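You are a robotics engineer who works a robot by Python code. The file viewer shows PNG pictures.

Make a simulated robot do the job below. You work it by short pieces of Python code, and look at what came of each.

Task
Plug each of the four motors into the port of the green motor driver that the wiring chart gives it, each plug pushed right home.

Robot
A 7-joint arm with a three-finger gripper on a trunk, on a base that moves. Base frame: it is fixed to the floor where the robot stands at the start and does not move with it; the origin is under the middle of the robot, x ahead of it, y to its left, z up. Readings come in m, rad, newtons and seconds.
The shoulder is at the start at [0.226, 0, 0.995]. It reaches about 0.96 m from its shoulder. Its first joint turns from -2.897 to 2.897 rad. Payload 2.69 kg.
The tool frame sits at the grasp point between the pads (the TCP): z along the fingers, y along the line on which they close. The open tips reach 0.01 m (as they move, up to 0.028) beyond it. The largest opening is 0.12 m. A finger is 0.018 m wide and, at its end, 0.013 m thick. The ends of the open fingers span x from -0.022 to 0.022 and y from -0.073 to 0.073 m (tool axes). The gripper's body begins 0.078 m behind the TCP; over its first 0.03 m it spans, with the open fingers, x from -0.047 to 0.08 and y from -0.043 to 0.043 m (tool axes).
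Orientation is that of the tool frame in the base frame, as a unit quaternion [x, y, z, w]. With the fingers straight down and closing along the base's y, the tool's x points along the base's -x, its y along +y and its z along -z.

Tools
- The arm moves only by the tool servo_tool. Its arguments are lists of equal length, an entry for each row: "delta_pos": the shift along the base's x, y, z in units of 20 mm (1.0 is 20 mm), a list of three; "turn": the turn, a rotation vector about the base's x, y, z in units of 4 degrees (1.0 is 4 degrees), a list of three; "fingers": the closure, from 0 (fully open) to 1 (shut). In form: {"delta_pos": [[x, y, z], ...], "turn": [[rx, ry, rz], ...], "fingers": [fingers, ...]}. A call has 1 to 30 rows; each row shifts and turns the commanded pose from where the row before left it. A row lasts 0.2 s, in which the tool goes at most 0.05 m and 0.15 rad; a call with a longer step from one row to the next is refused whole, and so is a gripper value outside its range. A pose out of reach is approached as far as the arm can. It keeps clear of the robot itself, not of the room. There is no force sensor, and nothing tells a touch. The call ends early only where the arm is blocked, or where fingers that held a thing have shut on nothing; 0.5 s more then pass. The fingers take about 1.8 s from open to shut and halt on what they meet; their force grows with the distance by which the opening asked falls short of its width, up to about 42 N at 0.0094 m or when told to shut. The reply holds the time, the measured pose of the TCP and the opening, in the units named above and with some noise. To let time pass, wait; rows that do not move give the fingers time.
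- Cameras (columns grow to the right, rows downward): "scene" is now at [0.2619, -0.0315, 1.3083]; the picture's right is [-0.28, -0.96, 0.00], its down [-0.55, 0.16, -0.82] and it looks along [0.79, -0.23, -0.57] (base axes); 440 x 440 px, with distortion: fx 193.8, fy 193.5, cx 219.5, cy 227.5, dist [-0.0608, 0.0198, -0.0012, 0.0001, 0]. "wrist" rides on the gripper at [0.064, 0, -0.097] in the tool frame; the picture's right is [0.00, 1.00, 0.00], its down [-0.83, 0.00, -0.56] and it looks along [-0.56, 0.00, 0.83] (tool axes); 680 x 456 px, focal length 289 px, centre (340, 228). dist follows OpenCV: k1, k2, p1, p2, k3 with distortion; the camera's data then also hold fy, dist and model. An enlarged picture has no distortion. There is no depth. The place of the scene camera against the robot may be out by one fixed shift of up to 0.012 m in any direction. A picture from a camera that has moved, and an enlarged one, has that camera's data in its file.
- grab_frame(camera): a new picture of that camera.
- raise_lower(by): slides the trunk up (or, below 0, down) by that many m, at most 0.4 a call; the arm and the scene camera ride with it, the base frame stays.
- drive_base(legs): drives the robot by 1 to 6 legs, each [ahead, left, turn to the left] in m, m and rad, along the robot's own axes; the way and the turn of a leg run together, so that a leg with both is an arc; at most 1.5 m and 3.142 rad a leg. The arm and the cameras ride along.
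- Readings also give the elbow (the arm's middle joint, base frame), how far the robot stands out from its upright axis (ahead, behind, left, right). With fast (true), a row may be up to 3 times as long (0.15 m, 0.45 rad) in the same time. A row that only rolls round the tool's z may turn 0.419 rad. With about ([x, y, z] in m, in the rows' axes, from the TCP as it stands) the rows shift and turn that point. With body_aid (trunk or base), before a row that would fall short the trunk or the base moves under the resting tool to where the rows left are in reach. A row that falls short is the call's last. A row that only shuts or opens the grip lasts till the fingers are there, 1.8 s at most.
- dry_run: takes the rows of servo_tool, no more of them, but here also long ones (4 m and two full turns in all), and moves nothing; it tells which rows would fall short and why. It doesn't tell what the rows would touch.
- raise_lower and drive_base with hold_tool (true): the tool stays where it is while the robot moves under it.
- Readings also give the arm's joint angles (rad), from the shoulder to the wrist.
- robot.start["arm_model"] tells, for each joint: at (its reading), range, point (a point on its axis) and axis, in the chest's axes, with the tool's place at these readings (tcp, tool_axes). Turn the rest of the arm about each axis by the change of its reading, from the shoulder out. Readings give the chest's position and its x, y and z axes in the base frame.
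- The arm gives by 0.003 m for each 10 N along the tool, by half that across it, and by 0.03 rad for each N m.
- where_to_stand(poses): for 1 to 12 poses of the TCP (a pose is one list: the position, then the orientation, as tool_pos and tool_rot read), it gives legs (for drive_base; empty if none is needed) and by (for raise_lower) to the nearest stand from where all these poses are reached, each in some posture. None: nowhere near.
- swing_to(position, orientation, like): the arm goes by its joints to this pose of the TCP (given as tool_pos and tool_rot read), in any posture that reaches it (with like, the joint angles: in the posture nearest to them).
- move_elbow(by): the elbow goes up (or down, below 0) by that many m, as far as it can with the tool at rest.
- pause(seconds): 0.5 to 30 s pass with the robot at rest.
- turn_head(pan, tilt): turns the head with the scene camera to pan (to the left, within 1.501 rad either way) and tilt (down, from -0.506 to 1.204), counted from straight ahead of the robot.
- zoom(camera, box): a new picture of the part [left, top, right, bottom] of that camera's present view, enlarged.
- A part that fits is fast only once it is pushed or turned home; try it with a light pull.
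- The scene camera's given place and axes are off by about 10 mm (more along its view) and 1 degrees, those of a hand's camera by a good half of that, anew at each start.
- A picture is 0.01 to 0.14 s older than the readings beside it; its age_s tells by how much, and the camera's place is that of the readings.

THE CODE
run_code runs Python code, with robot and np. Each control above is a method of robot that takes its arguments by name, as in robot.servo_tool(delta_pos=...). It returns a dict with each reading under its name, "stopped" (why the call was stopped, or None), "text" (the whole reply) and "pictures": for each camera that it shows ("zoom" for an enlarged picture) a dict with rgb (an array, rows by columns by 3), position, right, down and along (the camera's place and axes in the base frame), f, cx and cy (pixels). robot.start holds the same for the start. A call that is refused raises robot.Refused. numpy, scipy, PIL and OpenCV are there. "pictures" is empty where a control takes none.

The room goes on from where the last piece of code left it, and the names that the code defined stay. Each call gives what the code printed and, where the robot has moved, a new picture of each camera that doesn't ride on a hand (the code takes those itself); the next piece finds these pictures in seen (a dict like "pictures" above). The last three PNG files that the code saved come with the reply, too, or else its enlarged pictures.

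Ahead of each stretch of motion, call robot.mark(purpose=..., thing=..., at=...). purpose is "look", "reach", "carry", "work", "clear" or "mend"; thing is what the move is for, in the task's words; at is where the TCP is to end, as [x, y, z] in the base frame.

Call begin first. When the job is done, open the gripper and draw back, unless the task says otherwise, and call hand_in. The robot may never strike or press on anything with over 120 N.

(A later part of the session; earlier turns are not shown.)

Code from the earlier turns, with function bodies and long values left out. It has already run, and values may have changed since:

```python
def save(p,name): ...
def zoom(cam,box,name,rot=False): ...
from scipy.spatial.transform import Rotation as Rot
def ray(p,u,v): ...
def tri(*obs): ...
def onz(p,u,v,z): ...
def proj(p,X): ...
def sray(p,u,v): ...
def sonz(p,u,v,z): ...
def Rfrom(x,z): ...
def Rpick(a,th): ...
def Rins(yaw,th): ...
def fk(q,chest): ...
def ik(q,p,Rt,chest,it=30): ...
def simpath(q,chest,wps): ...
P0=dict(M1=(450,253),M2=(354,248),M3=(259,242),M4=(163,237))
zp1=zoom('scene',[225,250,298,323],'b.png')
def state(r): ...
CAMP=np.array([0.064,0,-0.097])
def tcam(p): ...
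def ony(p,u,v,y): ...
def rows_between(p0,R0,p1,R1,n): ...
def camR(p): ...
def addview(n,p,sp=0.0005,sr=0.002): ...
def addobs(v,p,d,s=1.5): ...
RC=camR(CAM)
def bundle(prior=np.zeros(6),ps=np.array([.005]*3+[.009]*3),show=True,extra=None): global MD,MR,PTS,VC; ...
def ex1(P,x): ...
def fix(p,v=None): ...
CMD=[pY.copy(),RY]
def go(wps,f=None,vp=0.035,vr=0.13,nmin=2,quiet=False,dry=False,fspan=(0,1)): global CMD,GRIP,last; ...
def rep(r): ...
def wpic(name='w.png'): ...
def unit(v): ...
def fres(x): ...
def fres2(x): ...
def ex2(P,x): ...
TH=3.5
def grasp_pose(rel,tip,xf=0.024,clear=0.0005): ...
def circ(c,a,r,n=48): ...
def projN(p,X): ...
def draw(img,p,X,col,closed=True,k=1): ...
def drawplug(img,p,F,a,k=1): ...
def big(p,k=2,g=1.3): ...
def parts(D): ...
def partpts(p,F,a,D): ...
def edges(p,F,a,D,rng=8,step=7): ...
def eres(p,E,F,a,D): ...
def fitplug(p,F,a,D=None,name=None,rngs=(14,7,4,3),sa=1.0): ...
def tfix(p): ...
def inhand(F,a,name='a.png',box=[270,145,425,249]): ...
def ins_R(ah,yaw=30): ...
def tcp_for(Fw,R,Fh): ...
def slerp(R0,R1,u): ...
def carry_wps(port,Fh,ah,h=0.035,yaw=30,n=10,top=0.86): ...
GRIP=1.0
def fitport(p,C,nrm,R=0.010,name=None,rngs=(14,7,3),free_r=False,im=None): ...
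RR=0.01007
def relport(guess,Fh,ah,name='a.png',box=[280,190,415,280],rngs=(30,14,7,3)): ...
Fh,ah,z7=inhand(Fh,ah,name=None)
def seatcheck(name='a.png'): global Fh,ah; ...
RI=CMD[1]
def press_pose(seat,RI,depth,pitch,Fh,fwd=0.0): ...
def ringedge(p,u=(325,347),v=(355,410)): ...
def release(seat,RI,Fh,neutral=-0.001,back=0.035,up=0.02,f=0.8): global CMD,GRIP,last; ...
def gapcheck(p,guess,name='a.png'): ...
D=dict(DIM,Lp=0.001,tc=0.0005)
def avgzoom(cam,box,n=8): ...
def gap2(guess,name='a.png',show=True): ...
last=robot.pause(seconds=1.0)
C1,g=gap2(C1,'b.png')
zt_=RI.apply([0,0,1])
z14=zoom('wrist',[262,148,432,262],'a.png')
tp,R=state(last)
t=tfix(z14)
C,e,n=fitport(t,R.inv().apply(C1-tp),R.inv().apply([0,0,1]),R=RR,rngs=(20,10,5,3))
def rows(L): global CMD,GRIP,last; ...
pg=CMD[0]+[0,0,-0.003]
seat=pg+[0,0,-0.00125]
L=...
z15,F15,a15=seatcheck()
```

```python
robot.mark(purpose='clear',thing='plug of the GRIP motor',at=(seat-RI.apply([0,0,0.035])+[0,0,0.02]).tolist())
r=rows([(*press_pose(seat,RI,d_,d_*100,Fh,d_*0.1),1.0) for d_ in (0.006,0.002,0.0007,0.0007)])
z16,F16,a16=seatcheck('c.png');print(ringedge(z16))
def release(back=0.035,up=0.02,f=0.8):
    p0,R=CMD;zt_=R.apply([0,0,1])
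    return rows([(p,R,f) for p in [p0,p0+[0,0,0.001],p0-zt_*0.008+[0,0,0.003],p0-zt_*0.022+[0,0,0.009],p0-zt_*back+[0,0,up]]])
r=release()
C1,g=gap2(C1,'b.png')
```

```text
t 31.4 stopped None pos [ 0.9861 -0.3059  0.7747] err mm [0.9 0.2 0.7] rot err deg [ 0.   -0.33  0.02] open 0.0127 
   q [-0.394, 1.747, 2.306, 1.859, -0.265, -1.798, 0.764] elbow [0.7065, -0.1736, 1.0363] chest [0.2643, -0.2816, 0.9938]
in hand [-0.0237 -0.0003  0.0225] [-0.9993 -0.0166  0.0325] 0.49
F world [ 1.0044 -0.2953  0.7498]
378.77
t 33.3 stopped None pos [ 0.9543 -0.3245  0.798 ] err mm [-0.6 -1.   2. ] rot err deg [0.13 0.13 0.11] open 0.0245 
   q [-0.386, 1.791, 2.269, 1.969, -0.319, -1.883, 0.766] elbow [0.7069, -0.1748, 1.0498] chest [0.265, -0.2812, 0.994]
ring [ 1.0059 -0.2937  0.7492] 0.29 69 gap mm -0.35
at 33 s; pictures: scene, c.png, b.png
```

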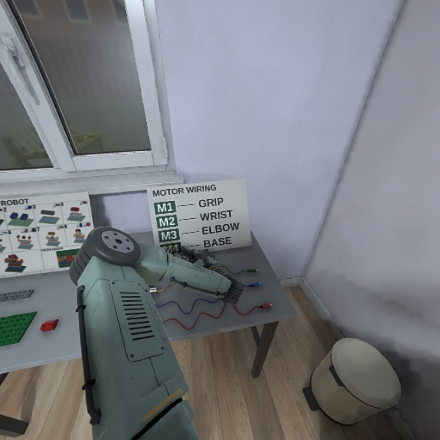

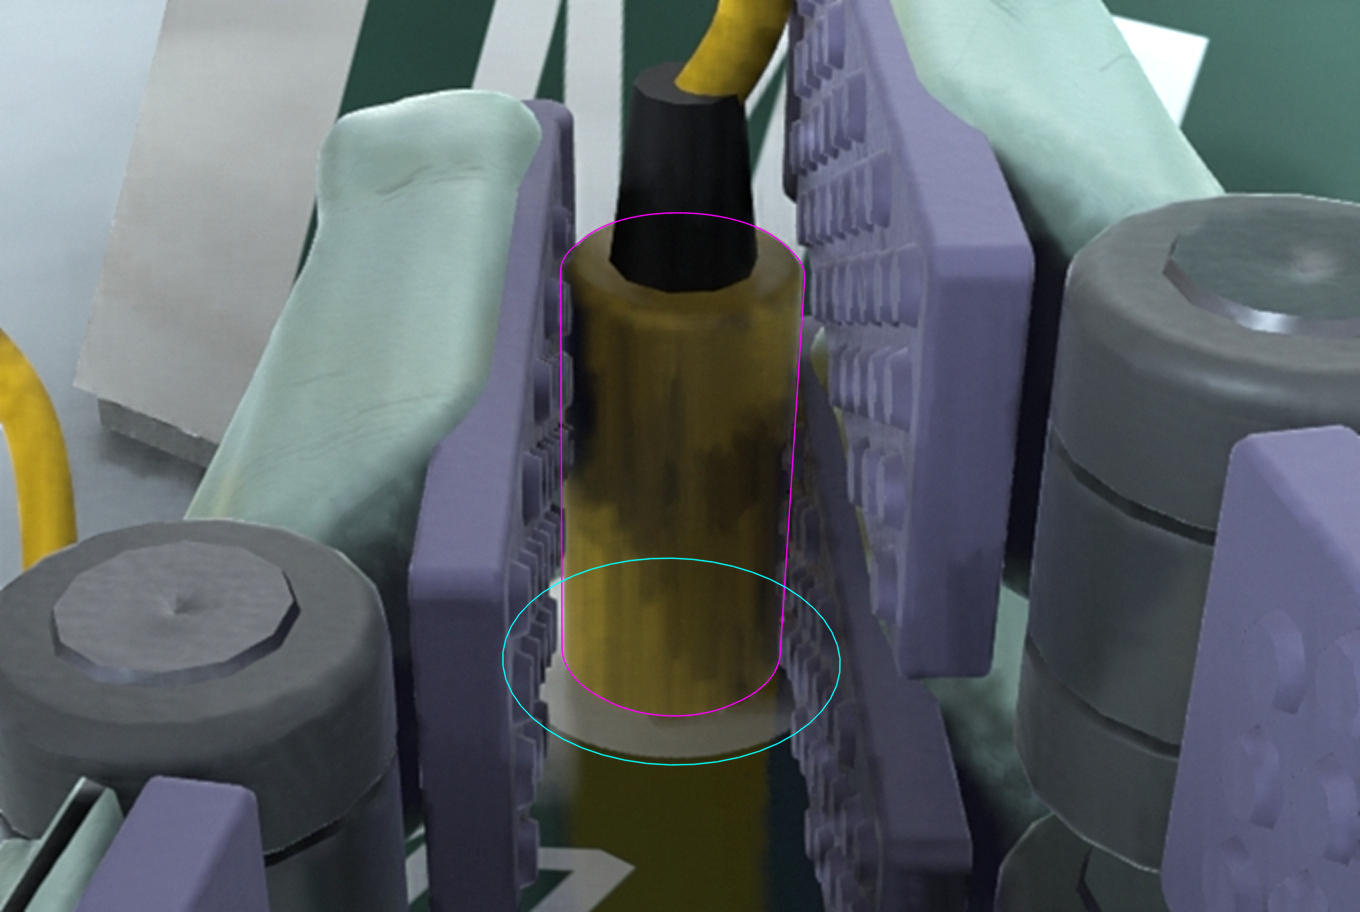

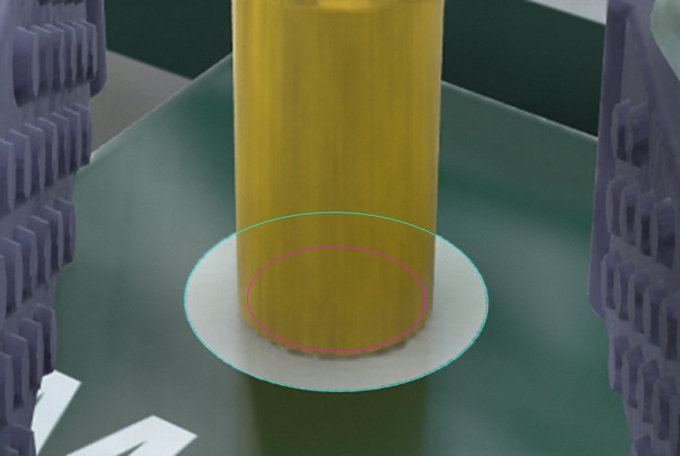

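```python
ZT=0.7188
def grasp_pose2(F,a,xf=0.0240,zf=0.0245):
    a=unit([a[0],a[1],0]);R=Rpick(a,TH);return np.array([F[0],F[1],ZT+0.0065])-R.apply([-xf,0,zf]),R
def reach_wps(p3,R1,n=10,top=0.86):
    p0,R0=CMD;p1=p0-R0.apply([0,0,0.05]);p1[2]=top;p2=np.array([p3[0],p3[1],top]);w=[]
    for u in np.linspace(0,1,n+1)[1:]:
        p=(1-u)**3*p0+3*u*(1-u)**2*p1+3*u*u*(1-u)*p2+u**3*p3;w.append((p,slerp(R0,R1,np.clip(u/0.85,0,1))))
    return w
def plan(wps,vp=0.032,vr=0.115,tail=()):
    Ps=[CMD[0]]+[np.array(w[0],float) for w in wps];Rs=[CMD[1]]+[w[1] for w in wps]
    L=[max(np.linalg.norm(Ps[i+1]-Ps[i])/vp,(Rs[i+1]*Rs[i].inv()).magnitude()/vr,1e-6) for i in range(len(wps))]
    S=np.r_[0,np.cumsum(L)];n=int(np.ceil(S[-1]+2.3));w=np.ones(n);w[:2]=[.35,.75];w[-3:]=[.8,.5,.25];out=[]
    for s in np.cumsum(w)/w.sum()*S[-1]:
        i=max(min(np.searchsorted(S,s-1e-9)-1,len(L)-1),0);u=(s-S[i])/L[i];out.append((Ps[i]+(Ps[i+1]-Ps[i])*u,slerp(Rs[i],Rs[i+1],u)))
    return out
def dry(L):
    D_=[];T=[];p0,R0=CMD
    for p,R,f in L:
        D_.append(((np.array(p)-p0)/0.02).tolist());T.append((np.degrees((R*R0.inv()).as_rotvec())/4).tolist());p0,R0=np.array(p),R
    t=robot.dry_run(delta_pos=D_,turn=T,fingers=[float(l[2]) for l in L])['text'];print(len(L),t);return 'every row' in t
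gp,gR=grasp_pose2([0.7125,-0.5642],[-0.080,-0.997]);print(gp)
L=[(p,R,0.8) for p,R in plan(reach_wps(gp+[0,0,0.005],gR))]
if dry(L):
    robot.mark(purpose='reach',thing='plug of the WRIST motor',at=gp.tolist())
    r=rows(L);w=wpic();Fh,ah,z=inhand(np.array([-0.0237,0,0.0295]),np.array([-1,0,0.06]))
    zoom('scene',[150,225,280,355],'b.png')
```

```text
[ 0.7145 -0.5388  0.7483]
19 every row is in reach
t 37.7 stopped None pos [ 0.7147 -0.5393  0.7545] err mm [ 0.2 -0.5  1.2] rot err deg [ 0.1   0.01 -0.19] open 0.0245 
   q [-0.436, 1.559, 1.581, 2.073, -1.553, -1.506, 0.012] elbow [0.7061, -0.1632, 0.9896] chest [0.2649, -0.2813, 0.9944]
in hand F [-0.0231  0.001   0.0299] a [-0.9997  0.0059  0.0245] res 0.61 147 pitch 1.4 side 0.3
b.png (440, 440, 3) {'position': array([ 0.3997, -0.3135,  1.3088]), 'right': array([-0.2893, -0.9572,  0.    ]), 'down': array([-0.5459,  0.165 , -0.8215]), 'along': array([ 0.7863, -0.2376, -0.5703]), 'f': 634.3, 'cx': 235.3, 'cy': 8.1, 'age_s': 0.084}
at 38 s; pictures: scene, w.png, a.png, b.png
```

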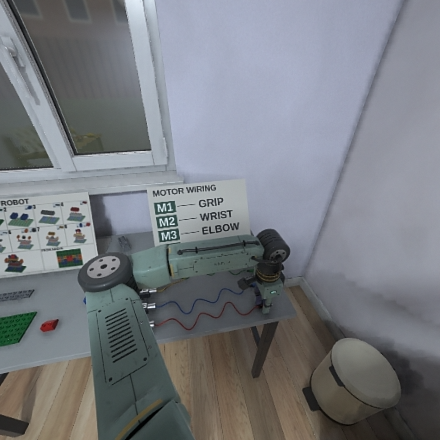

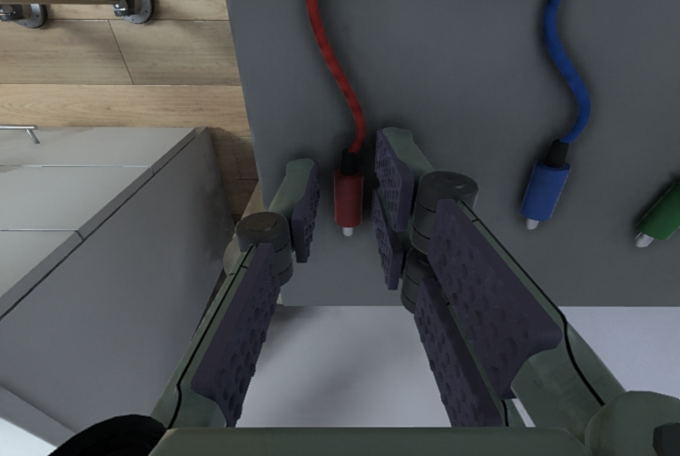

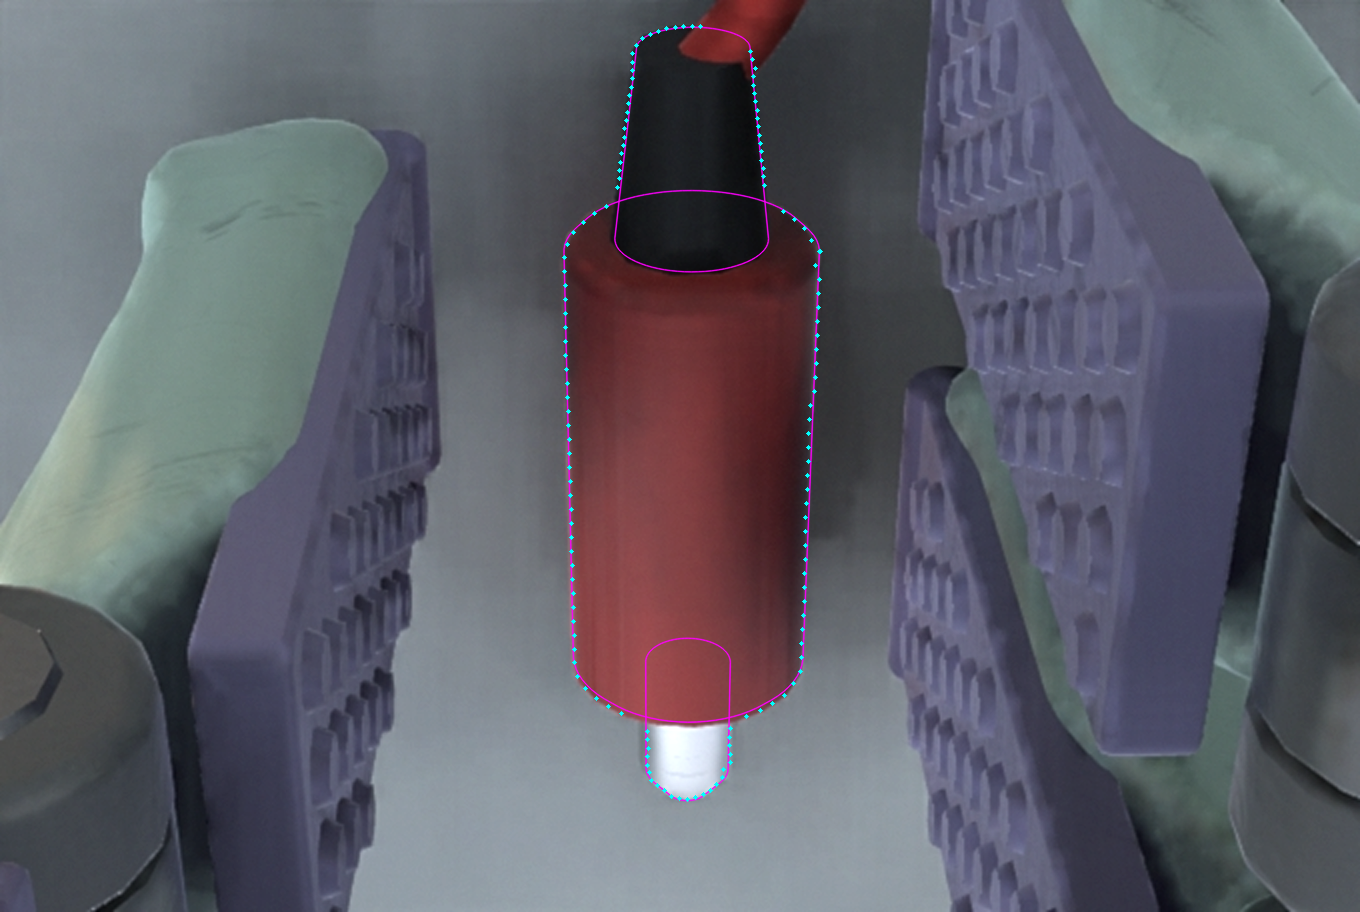

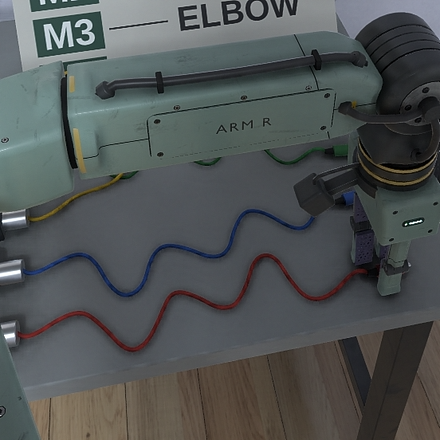

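```python
def settle_close(z,Fh,ah,tgt=np.array([-0.024,-0.0002,0.0245])):
    F2,a2,e,_=fitplug(tfix(z),Fh,unit([-1,ah[1],0.055]),rngs=(6,4,3),sa=0.002);print(F2,a2,e)
    R=CMD[1];R2=R*Rot.from_rotvec([0,0,-(a2[1]+0.004)])
    p=CMD[0]+R.apply(F2)-R2.apply(tgt)
    return rows([(CMD[0]+(p-CMD[0])*0.7,R2,GRIP),(p,R2,GRIP),(p,R2,1.0),(p,R2,1.0)])
r=settle_close(z,Fh,ah)
Fh,ah,z=inhand(np.array([-0.024,0,0.0245]),np.array([-1,0,0.06]))
```

```text
[-0.023   0.001   0.0297] [-0.9992  0.0063  0.0402] 0.7468401622594456
t 39.3 stopped None pos [ 0.7147 -0.5384  0.7486] err mm [-0.9 -0.2  0.6] rot err deg [-0.07 -0.15  0.19] open 0.0126 
   q [-0.44, 1.552, 1.59, 2.075, -1.543, -1.501, -0.003] elbow [0.7049, -0.1603, 0.9871] chest [0.2649, -0.2812, 0.9944]
in hand F [-0.0247 -0.0002  0.0251] a [-0.9993 -0.0119  0.0345] res 0.53 146 pitch 2.0 side -0.7
at 39 s; pictures: scene, a.png
```

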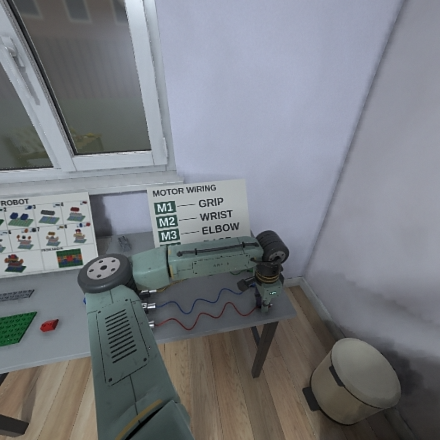

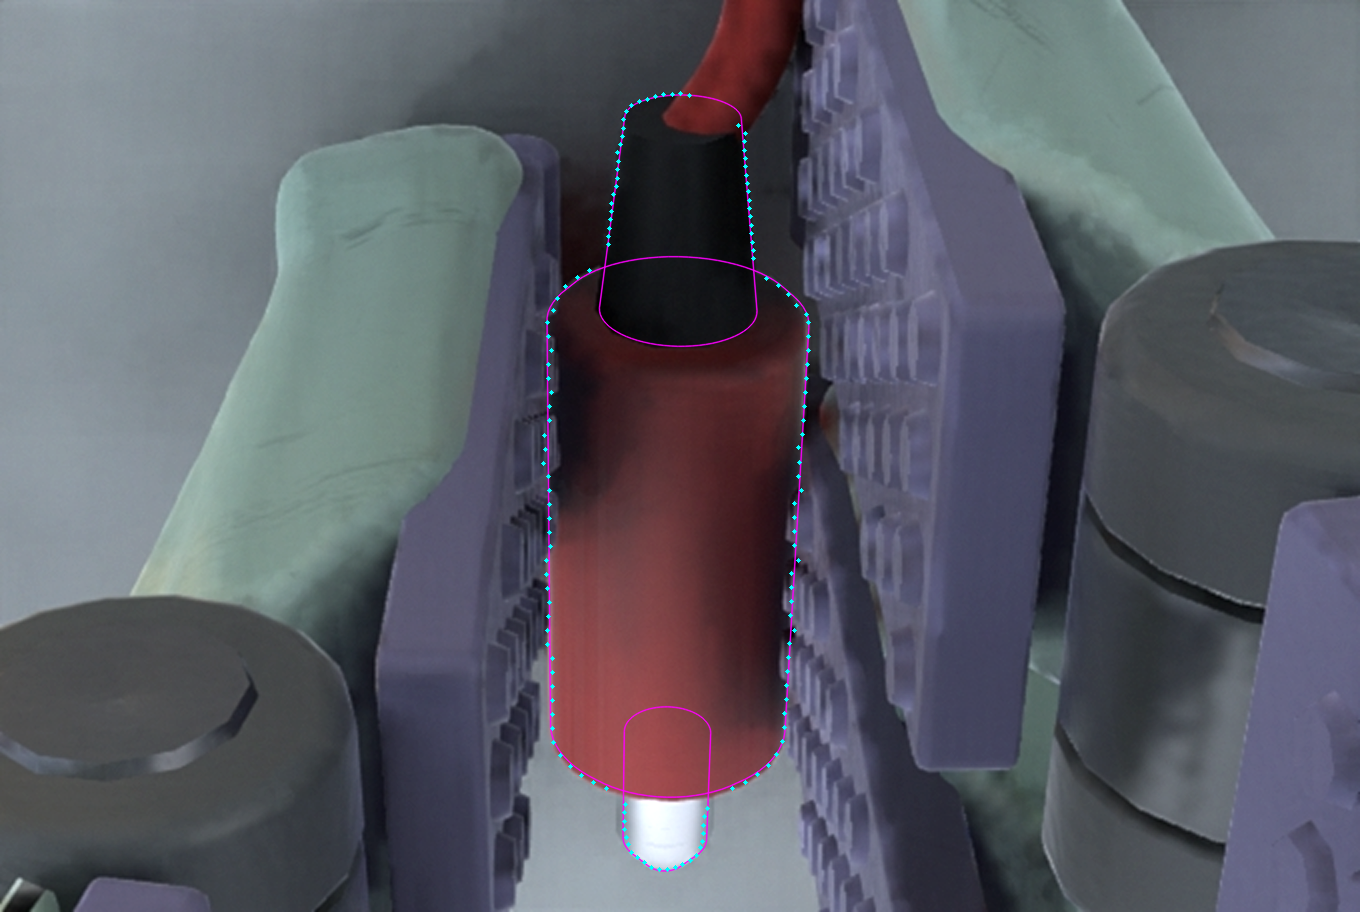

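```python
PW={k:np.array([1.0057,-0.295,0.7503])+i*np.array([-0.0031,-0.0359,0]) for i,k in enumerate(P0)}
ah=unit([-1,ah[1],0.058])
L=[(p,R,1.0) for p,R in plan(carry_wps(PW['M2'],Fh,ah,h=0.018,top=0.85))];L.append(L[-1])
if dry(L):
    robot.mark(purpose='carry',thing='plug of the WRIST motor to port M2',at=L[-1][0].tolist())
    r=rows(L);w=wpic();Fh,ah,z=inhand(Fh,ah,name='b.png');d,pw,aw=relport(PW['M2'],Fh,ah,box=[280,200,415,290])
```

```text
21 every row is in reach
t 47.7 stopped None pos [ 0.9815 -0.3434  0.7934] err mm [-0.6 -0.8 -1. ] rot err deg [0.15 0.01 0.12] open 0.0126 
   q [-0.251, 1.848, 2.363, 1.855, -0.443, -1.794, 0.688] elbow [0.7094, -0.2206, 1.0714] chest [0.2648, -0.2813, 0.9939]
in hand F [-0.0257 -0.0003  0.026 ] a [-0.9961 -0.0164  0.0866] res 1.12 135 pitch 5.0 side -0.9
port-F mm [ -0.79   0.22 -17.02] res 0.18 65 port [ 1.0019 -0.3309  0.7493] axis [ 0.0246  0.0194 -0.9995]
at 48 s; pictures: scene, w.png, b.png, a.png
```

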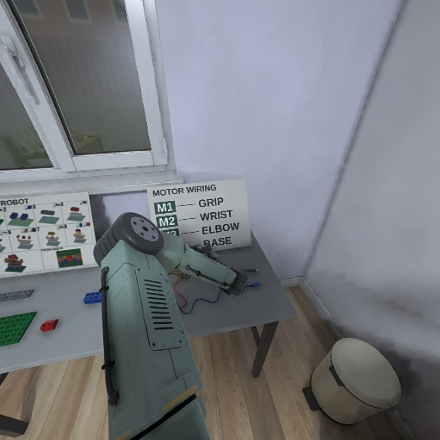

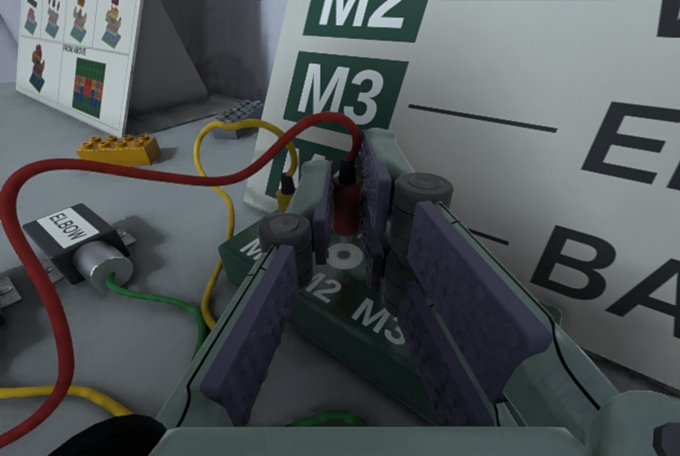

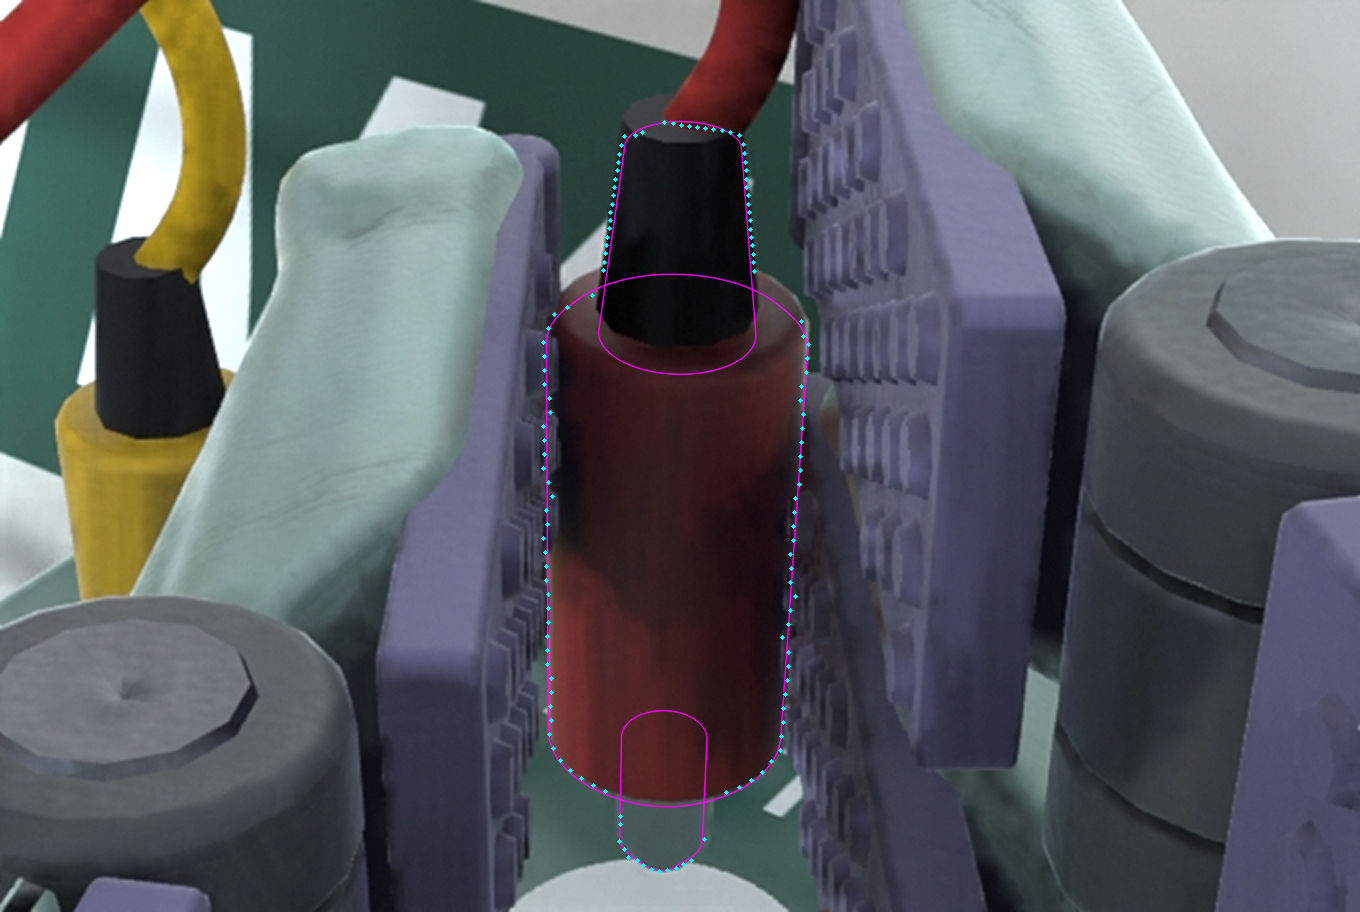

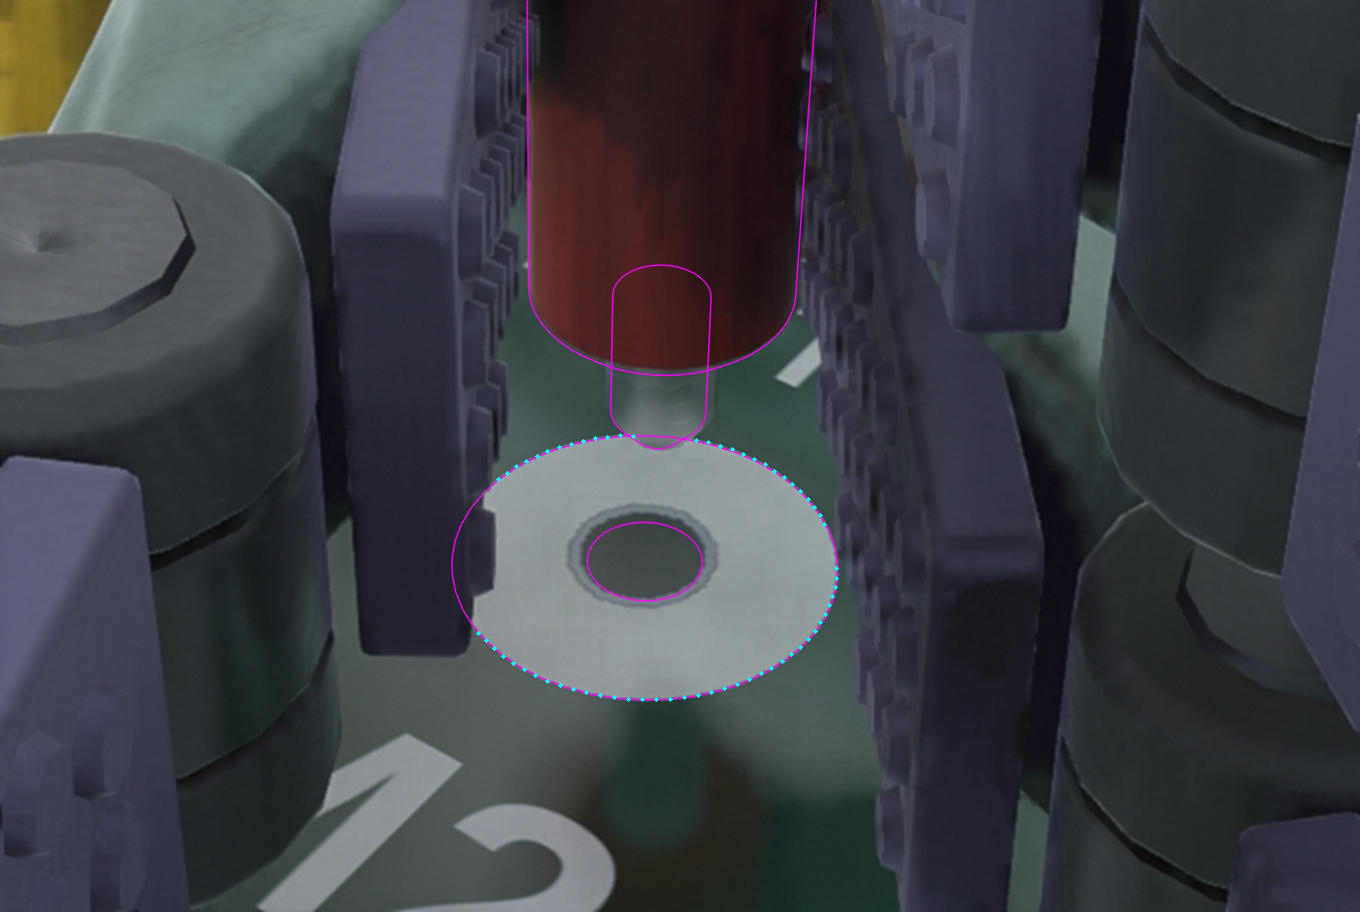

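```python
Fh,ah,e,_=fitplug(tfix(z),np.array([-0.0246,-0.0003,0.0248]),unit([-1,-0.014,0.055]),rngs=(4,3,3),sa=0.003);print(Fh,ah,e)
RR=0.01002
d,pw,aw=relport(PW['M2'],Fh,ah,box=[280,200,415,290],name=None)
def gapnow(Fh,ref=None):
    p=robot.zoom(camera='wrist',box=[262,148,432,262])['pictures']['zoom'];t=tfix(p);Rt=camR(p)@RC.T;tp=p['position']-Rt@CAMP
    up=Rt.T@[0,0,1];h=unit(np.array([0,0,1])-up*up[2]);vb=proj(t,Fh-h*0.0059)[1]
    v=ringedge(p,v=(int(vb+12),450));gs=np.linspace(-0.003,0.012,151);vs=[proj(t,Fh-up*g-h*RR)[1] for g in gs];g=np.interp(v,vs,gs)
    print('   ring v',v,'gap mm %.2f'%(g*1e3),'tcp z by cam %.4f'%tp[2],'cmd z %.4f'%CMD[0][2]);return g,p
RI=CMD[1];seat=CMD[0]+d
robot.mark(purpose='work',thing='plug of the WRIST motor into port M2',at=(state(last)[0]+d).tolist())
def pp(d_,load=None):
    load=max(d_,0) if load is None else load
    return (*press_pose(seat,RI,d_,load*100,Fh,load*0.1),1.0)
r=rows([pp(-0.013),pp(-0.010),pp(-0.007),pp(-0.004),pp(-0.001,0.003),pp(0,0.004),pp(0,0.004)]);g,p=gapnow(Fh)
r=rows([pp(0.003,0.006),pp(0.004,0.007),pp(0.004,0.007)]);g,p=gapnow(Fh)
save(p,'a.png')
```

```text
[-0.0239 -0.0003  0.0238] [-0.9985 -0.0139  0.0538] 0.4917707794352211
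port-F mm [  0.51   0.99 -18.33] res 0.17 67 port [ 1.0014 -0.3311  0.7498] axis [-0.0026  0.0008 -1.    ]
t 49.2 stopped None pos [ 0.9831 -0.3419  0.7803] err mm [-0.  -0.4  4.1] rot err deg [ 0.27 -0.36  0.2 ] open 0.0126 
   q [-0.246, 1.817, 2.375, 1.833, -0.426, -1.794, 0.677] elbow [0.7138, -0.2209, 1.0597] chest [0.2632, -0.2814, 0.9939]
   ring v 408.43 gap mm 4.82 tcp z by cam 0.7810 cmd z 0.7762
t 49.9 stopped None pos [ 0.9823 -0.3425  0.7762] err mm [-1.3 -1.   3.9] rot err deg [ 0.21 -0.42  0.38] open 0.0126 
   q [-0.244, 1.808, 2.377, 1.826, -0.422, -1.794, 0.675] elbow [0.7151, -0.2211, 1.0548] chest [0.2633, -0.2814, 0.9938]
   ring v 381.29 gap mm 0.64 tcp z by cam 0.7765 cmd z 0.7723
at 50 s; pictures: scene, a.png
```

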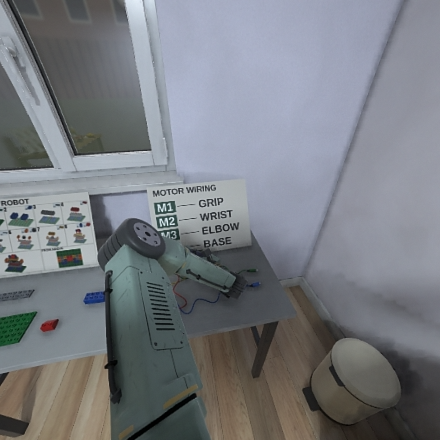

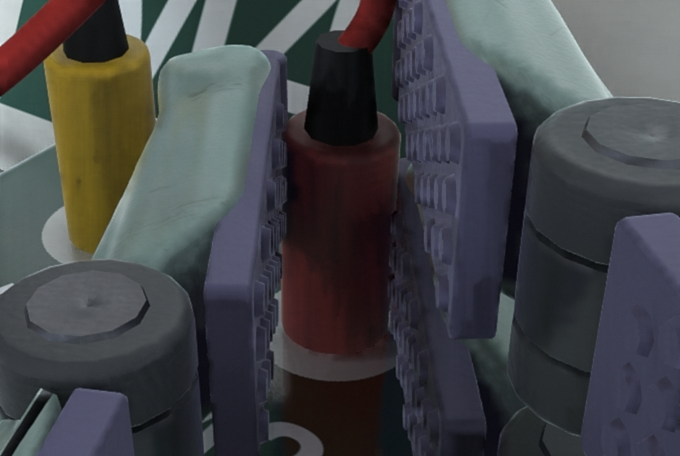

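```python
r=rows([pp(0.007,0.009),pp(0.010,0.011),pp(0.011,0.012),pp(0.011,0.012)]);g0,p=gapnow(Fh)
r=rows([pp(0.006),pp(0.002),pp(0.0),pp(-0.001),pp(-0.001),pp(-0.001)]);g,p=gapnow(Fh)
save(p,'a.png')
```

```text
t 50.8 stopped None pos [ 0.981  -0.3428  0.7751] err mm [-3.2 -1.4  9.6] rot err deg [ 0.6  -1.4   0.22] open 0.0126 
   q [-0.241, 1.798, 2.381, 1.819, -0.415, -1.801, 0.672] elbow [0.7172, -0.2221, 1.0491] chest [0.2625, -0.2824, 0.9948]
   ring v 374.39 gap mm -0.31 tcp z by cam 0.7758 cmd z 0.7655
t 52.1 stopped None pos [ 0.9813 -0.3426  0.7755] err mm [-1.3 -1.  -1.6] rot err deg [-0.3   0.39 -0.04] open 0.0126 
   q [-0.25, 1.81, 2.374, 1.833, -0.421, -1.792, 0.677] elbow [0.7154, -0.2206, 1.0531] chest [0.2648, -0.2822, 0.9952]
   ring v 375.94 gap mm -0.17 tcp z by cam 0.7752 cmd z 0.7771
at 52 s; pictures: scene, a.png
```

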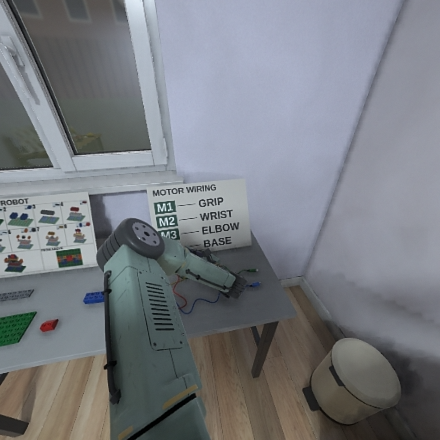

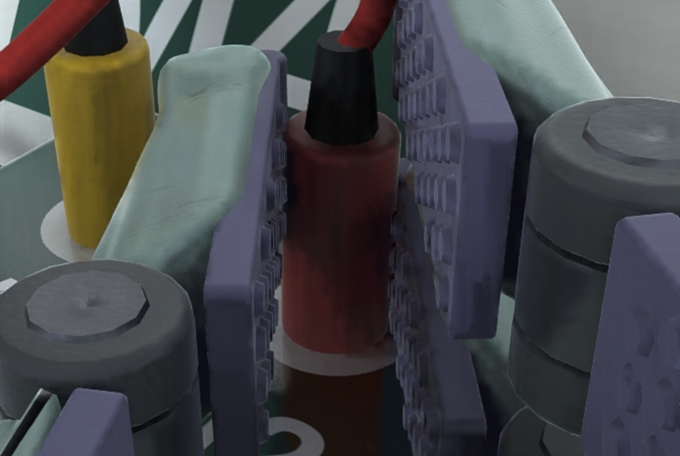

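```python
for d_ in (-0.002,-0.003,-0.004,-0.005):
    r=rows([pp(d_),pp(d_),pp(d_)]);g,p=gapnow(Fh)
    if g-g0>0.0012: break
save(p,'a.png')
```

```text
t 52.8 stopped None pos [ 0.9813 -0.3426  0.7755] err mm [-1.3 -1.  -2.6] rot err deg [-0.17  0.26  0.04] open 0.0126 
   q [-0.25, 1.81, 2.374, 1.833, -0.421, -1.792, 0.677] elbow [0.7154, -0.2206, 1.0531] chest [0.2648, -0.2822, 0.9953]
   ring v 376.06 gap mm -0.16 tcp z by cam 0.7751 cmd z 0.7781
t 53.5 stopped None pos [ 0.9814 -0.3426  0.7756] err mm [-1.2 -1.  -3.5] rot err deg [-0.26  0.57  0.03] open 0.0126 
   q [-0.25, 1.81, 2.372, 1.833, -0.424, -1.792, 0.679] elbow [0.7154, -0.2206, 1.0531] chest [0.2651, -0.2821, 0.9952]
   ring v 376.4 gap mm -0.15 tcp z by cam 0.7757 cmd z 0.7791
t 54.2 stopped None pos [ 0.9828 -0.3414  0.7765] err mm [ 0.2  0.2 -3.6] rot err deg [-0.25  0.57  0.19] open 0.0126 
   q [-0.25, 1.813, 2.37, 1.834, -0.426, -1.794, 0.682] elbow [0.7165, -0.2235, 1.0567] chest [0.2651, -0.2821, 0.9953]
   ring v 388.52 gap mm 1.71 tcp z by cam 0.7777 cmd z 0.7801
at 54 s; pictures: scene, a.png
```

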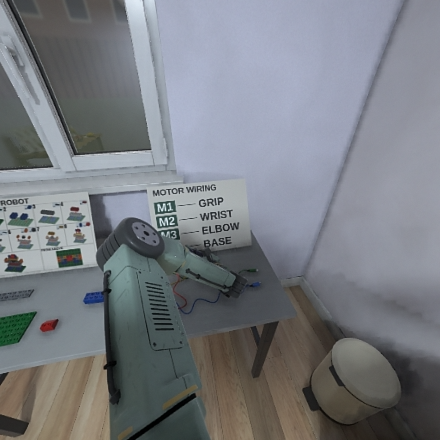

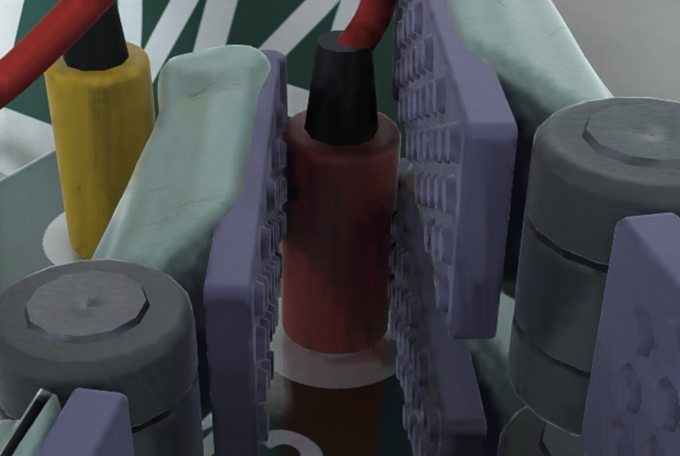

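```python
last=robot.pause(seconds=0.6);rep(last);g,p=gapnow(Fh)
for d_ in (-0.001,0.001,0.0025,0.004):
    r=rows([pp(d_),pp(d_),pp(d_)]);g,p=gapnow(Fh)
save(p,'a.png')
```

```text
t 54.8 stopped None pos [ 0.9828 -0.3414  0.7765] err mm [ 0.2  0.2 -3.6] rot err deg [-0.14  0.44  0.11] open 0.0126 
   q [-0.25, 1.813, 2.37, 1.833, -0.426, -1.794, 0.682] elbow [0.7165, -0.2235, 1.0567] chest [0.2651, -0.2821, 0.9953]
   ring v 388.69 gap mm 1.73 tcp z by cam 0.7778 cmd z 0.7801
t 55.5 stopped None pos [ 0.9825 -0.3414  0.7764] err mm [-0.1  0.2 -0.7] rot err deg [-0.13  0.1   0.2 ] open 0.0126 
   q [-0.248, 1.81, 2.374, 1.831, -0.419, -1.799, 0.677] elbow [0.7179, -0.2227, 1.0564] chest [0.2648, -0.2821, 0.9955]
   ring v 388.23 gap mm 1.72 tcp z by cam 0.7782 cmd z 0.7771
t 56.2 stopped None pos [ 0.9824 -0.3415  0.7763] err mm [-0.3  0.1  1.2] rot err deg [ 0.18 -0.34  0.02] open 0.0126 
   q [-0.244, 1.805, 2.375, 1.827, -0.417, -1.803, 0.677] elbow [0.717, -0.2216, 1.0533] chest [0.2637, -0.2814, 0.9942]
   ring v 387.63 gap mm 1.67 tcp z by cam 0.7770 cmd z 0.7751
t 56.9 stopped None pos [ 0.9823 -0.3416  0.7761] err mm [-0.6 -0.   2.4] rot err deg [ 0.24 -0.72  0.29] open 0.0126 
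   q [-0.243, 1.803, 2.377, 1.824, -0.414, -1.806, 0.675] elbow [0.716, -0.2196, 1.0522] chest [0.2634, -0.2814, 0.9943]
   ring v 387.23 gap mm 1.65 tcp z by cam 0.7777 cmd z 0.7737
t 57.6 stopped None pos [ 0.9816 -0.3424  0.777 ] err mm [-1.5 -0.9  4.8] rot err deg [ 0.45 -0.39  0.37] open 0.0126 
   q [-0.244, 1.803, 2.375, 1.824, -0.419, -1.803, 0.682] elbow [0.7169, -0.2215, 1.0523] chest [0.2634, -0.2813, 0.9942]
   ring v 385.04 gap mm 1.27 tcp z by cam 0.7773 cmd z 0.7722
at 58 s; pictures: scene, a.png
```

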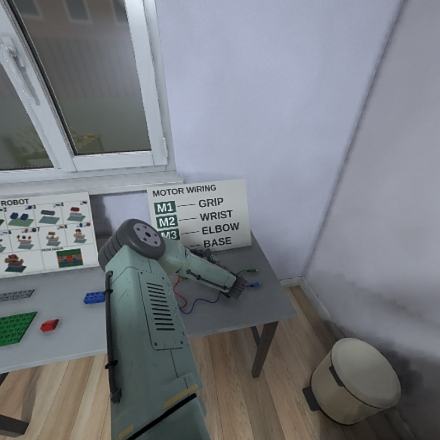

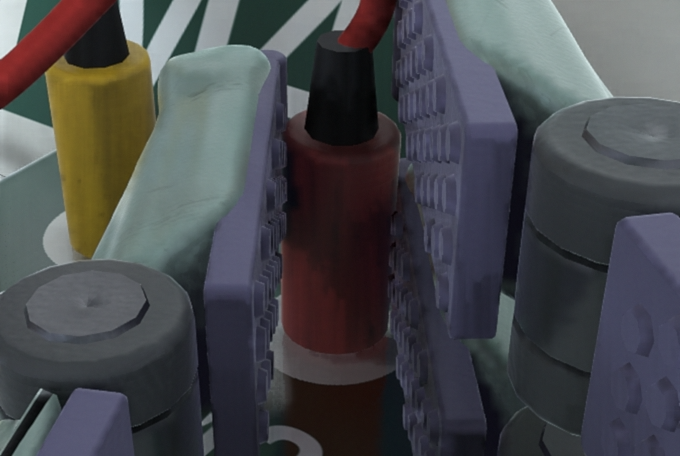

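```python
r=rows([pp(0.007,0.009),pp(0.010,0.011),pp(0.011,0.012),pp(0.011,0.012)]);g0,p=gapnow(Fh)
r=rows([pp(0.006),pp(0.002),pp(0.0),pp(-0.002),pp(-0.002),pp(-0.002)]);g,p=gapnow(Fh)
if g-g0<0.0004:
    robot.mark(purpose='clear',thing='plug of the WRIST motor',at=(seat-RI.apply([0,0,0.035])+[0,0,0.02]).tolist())
    def letgo(d_=0.0015,f=0.8):
        p0,R,_=pp(d_,0);zt_=R.apply([0,0,1])
        return rows([(p0,R,1.0),(p0,R,1.0)]+[(p,R,f) for p in [p0,p0+[0,0,0.001],p0-zt_*0.008+[0,0,0.003],p0-zt_*0.022+[0,0,0.009],p0-zt_*0.035+[0,0,0.02]]])
    r=letgo();w=wpic();C2,g=gap2(PW['M2'],'b.png')
```

```text
t 58.5 stopped None pos [ 0.9816 -0.3426  0.7745] err mm [-2.6 -1.2  9. ] rot err deg [ 0.55 -1.16  0.55] open 0.0126 
   q [-0.244, 1.796, 2.374, 1.817, -0.415, -1.801, 0.681] elbow [0.7148, -0.222, 1.0487] chest [0.2628, -0.281, 0.9958]
   ring v 374.8 gap mm -0.26 tcp z by cam 0.7749 cmd z 0.7655
t 59.9 stopped None pos [ 0.9831 -0.3426  0.7758] err mm [ 0.5 -1.  -2.3] rot err deg [-0.06  0.46  0.03] open 0.0126 
   q [-0.244, 1.819, 2.379, 1.836, -0.431, -1.789, 0.675] elbow [0.713, -0.222, 1.0584] chest [0.2637, -0.2824, 0.9934]
   ring v 377.54 gap mm 0.02 tcp z by cam 0.7754 cmd z 0.7781
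t 62.1 stopped None pos [ 0.9514 -0.359   0.7969] err mm [-0.9  0.1  0.3] rot err deg [ 0.04  0.06 -0.14] open 0.0246 
   q [-0.239, 1.847, 2.334, 1.93, -0.464, -1.881, 0.674] elbow [0.7122, -0.2253, 1.0647] chest [0.2643, -0.2815, 0.9944]
ring [ 1.0028 -0.3305  0.7498] 0.3 62 gap mm 0.25
at 62 s; pictures: scene, w.png, b.png
```

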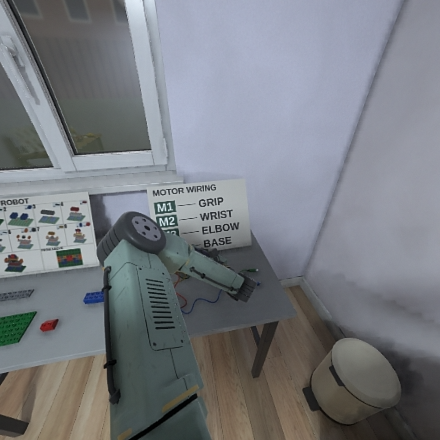

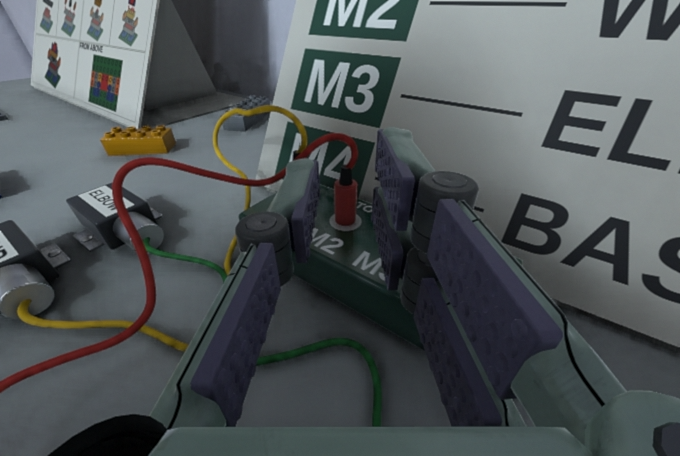

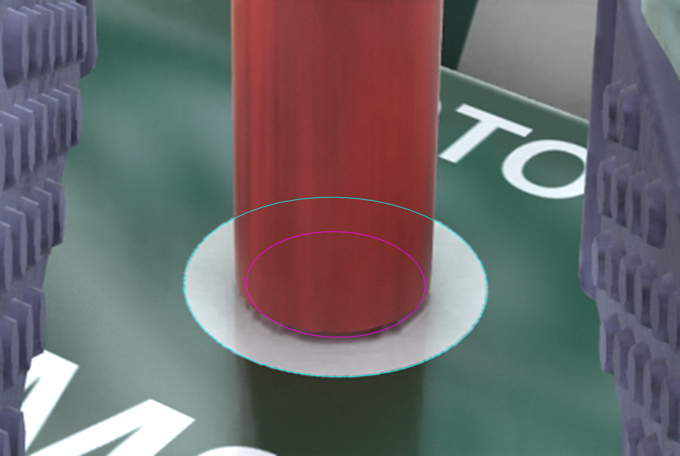

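```python
zq=zoom('scene',[225,250,298,323],'b.png')
gp,gR=grasp_pose2([0.8675,-0.5852],[-0.1755,-0.9845]);print(gp)
def cen(p,box,col):
    a=p['rgb'][box[1]:box[3],box[0]:box[2]].astype(float);m=(a[...,col]>a[...,0]*1.5+8);ys,xs=np.nonzero(m);return np.array([xs.mean()+box[0],ys.mean()+box[1],m.sum()])
c0,c1=cen(zp1,(138,90,220,150),1),cen(zq,(138,90,220,150),1);print(c0,c1)
L=[(p,R,0.8) for p,R in plan(reach_wps(gp+[0,0,0.005],gR))]
if np.linalg.norm((c0-c1)[:2])<3 and dry(L):
    robot.mark(purpose='reach',thing='plug of the ELBOW motor',at=gp.tolist())
    r=rows(L);w=wpic();Fh,ah,z=inhand(np.array([-0.0237,0,0.0295]),np.array([-1,0,0.06]))
    zoom('scene',[150,225,280,355],'b.png')
```

```text
b.png (440, 440, 3) {'position': array([ 0.3998, -0.3136,  1.3073]), 'right': array([-0.2893, -0.9573,  0.    ]), 'down': array([-0.546 ,  0.165 , -0.8214]), 'along': array([ 0.7863, -0.2376, -0.5703]), 'f': 1129.8, 'cx': -30.6, 'cy': -131.6, 'age_s': 0.093}
[ 0.872  -0.5601  0.7483]
[163.7787 120.0097 619.    ] [163.7894 119.2235 622.    ]
19 every row is in reach
t 66.4 stopped None pos [ 0.8702 -0.5612  0.754 ] err mm [-1.8 -1.1  0.7] rot err deg [0.08 0.01 0.04] open 0.0246 
   q [-0.274, 1.522, 1.527, 1.501, -1.55, -1.56, 0.52] elbow [0.7218, -0.2211, 0.9761] chest [0.265, -0.2804, 0.9931]
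in hand F [-0.0237  0.001   0.0305] a [-0.9994 -0.0113  0.033 ] res 0.8 149 pitch 1.9 side -0.6
b.png (440, 440, 3) {'position': array([ 0.3997, -0.3136,  1.3064]), 'right': array([-0.2893, -0.9572,  0.    ]), 'down': array([-0.5459,  0.165 , -0.8215]), 'along': array([ 0.7863, -0.2376, -0.5703]), 'f': 634.3, 'cx': 235.3, 'cy': 8.1, 'age_s': 0.073}
at 66 s; pictures: scene, w.png, a.png, b.png
```

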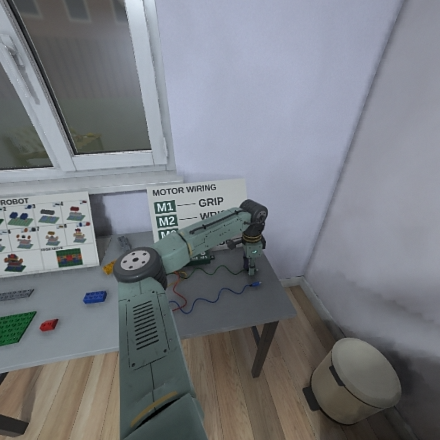

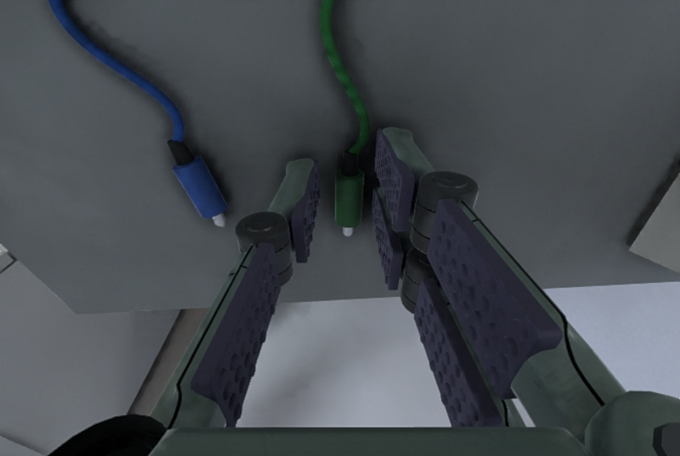

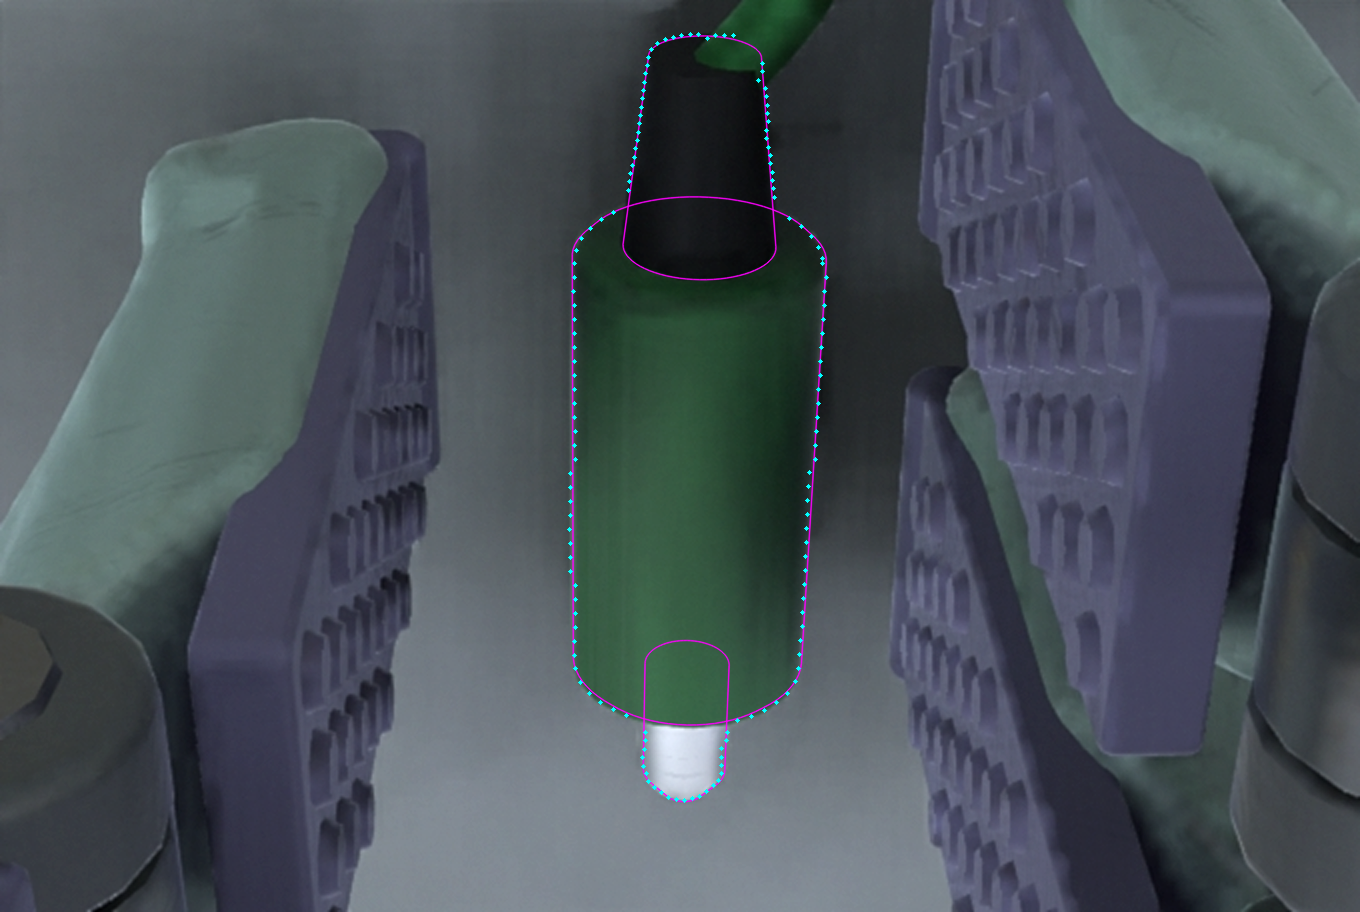

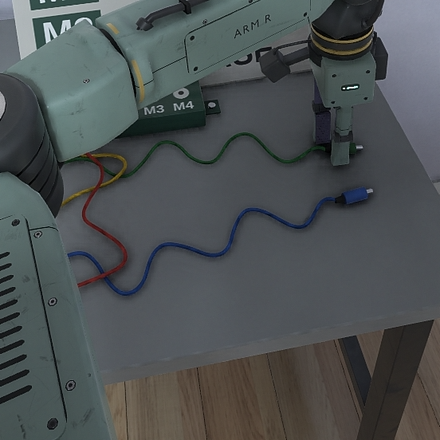

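```python
r=settle_close(z,Fh,ah)
Fh,ah,z=inhand(np.array([-0.024,0,0.0245]),np.array([-1,0,0.06]))
```

```text
[-0.0231  0.0009  0.0296] [-0.9984 -0.0123  0.0543] 0.5263442745415654
t 68.1 stopped None pos [ 0.8721 -0.5596  0.7491] err mm [-1.2  0.2  1. ] rot err deg [ 0.25  0.   -0.22] open 0.0127 
   q [-0.274, 1.513, 1.532, 1.496, -1.541, -1.555, 0.534] elbow [0.7189, -0.2192, 0.9744] chest [0.265, -0.2804, 0.9931]
in hand F [-0.0246 -0.0002  0.0243] a [-0.9994 -0.0122  0.0323] res 0.53 148 pitch 1.9 side -0.7
at 68 s; pictures: scene, a.png
```

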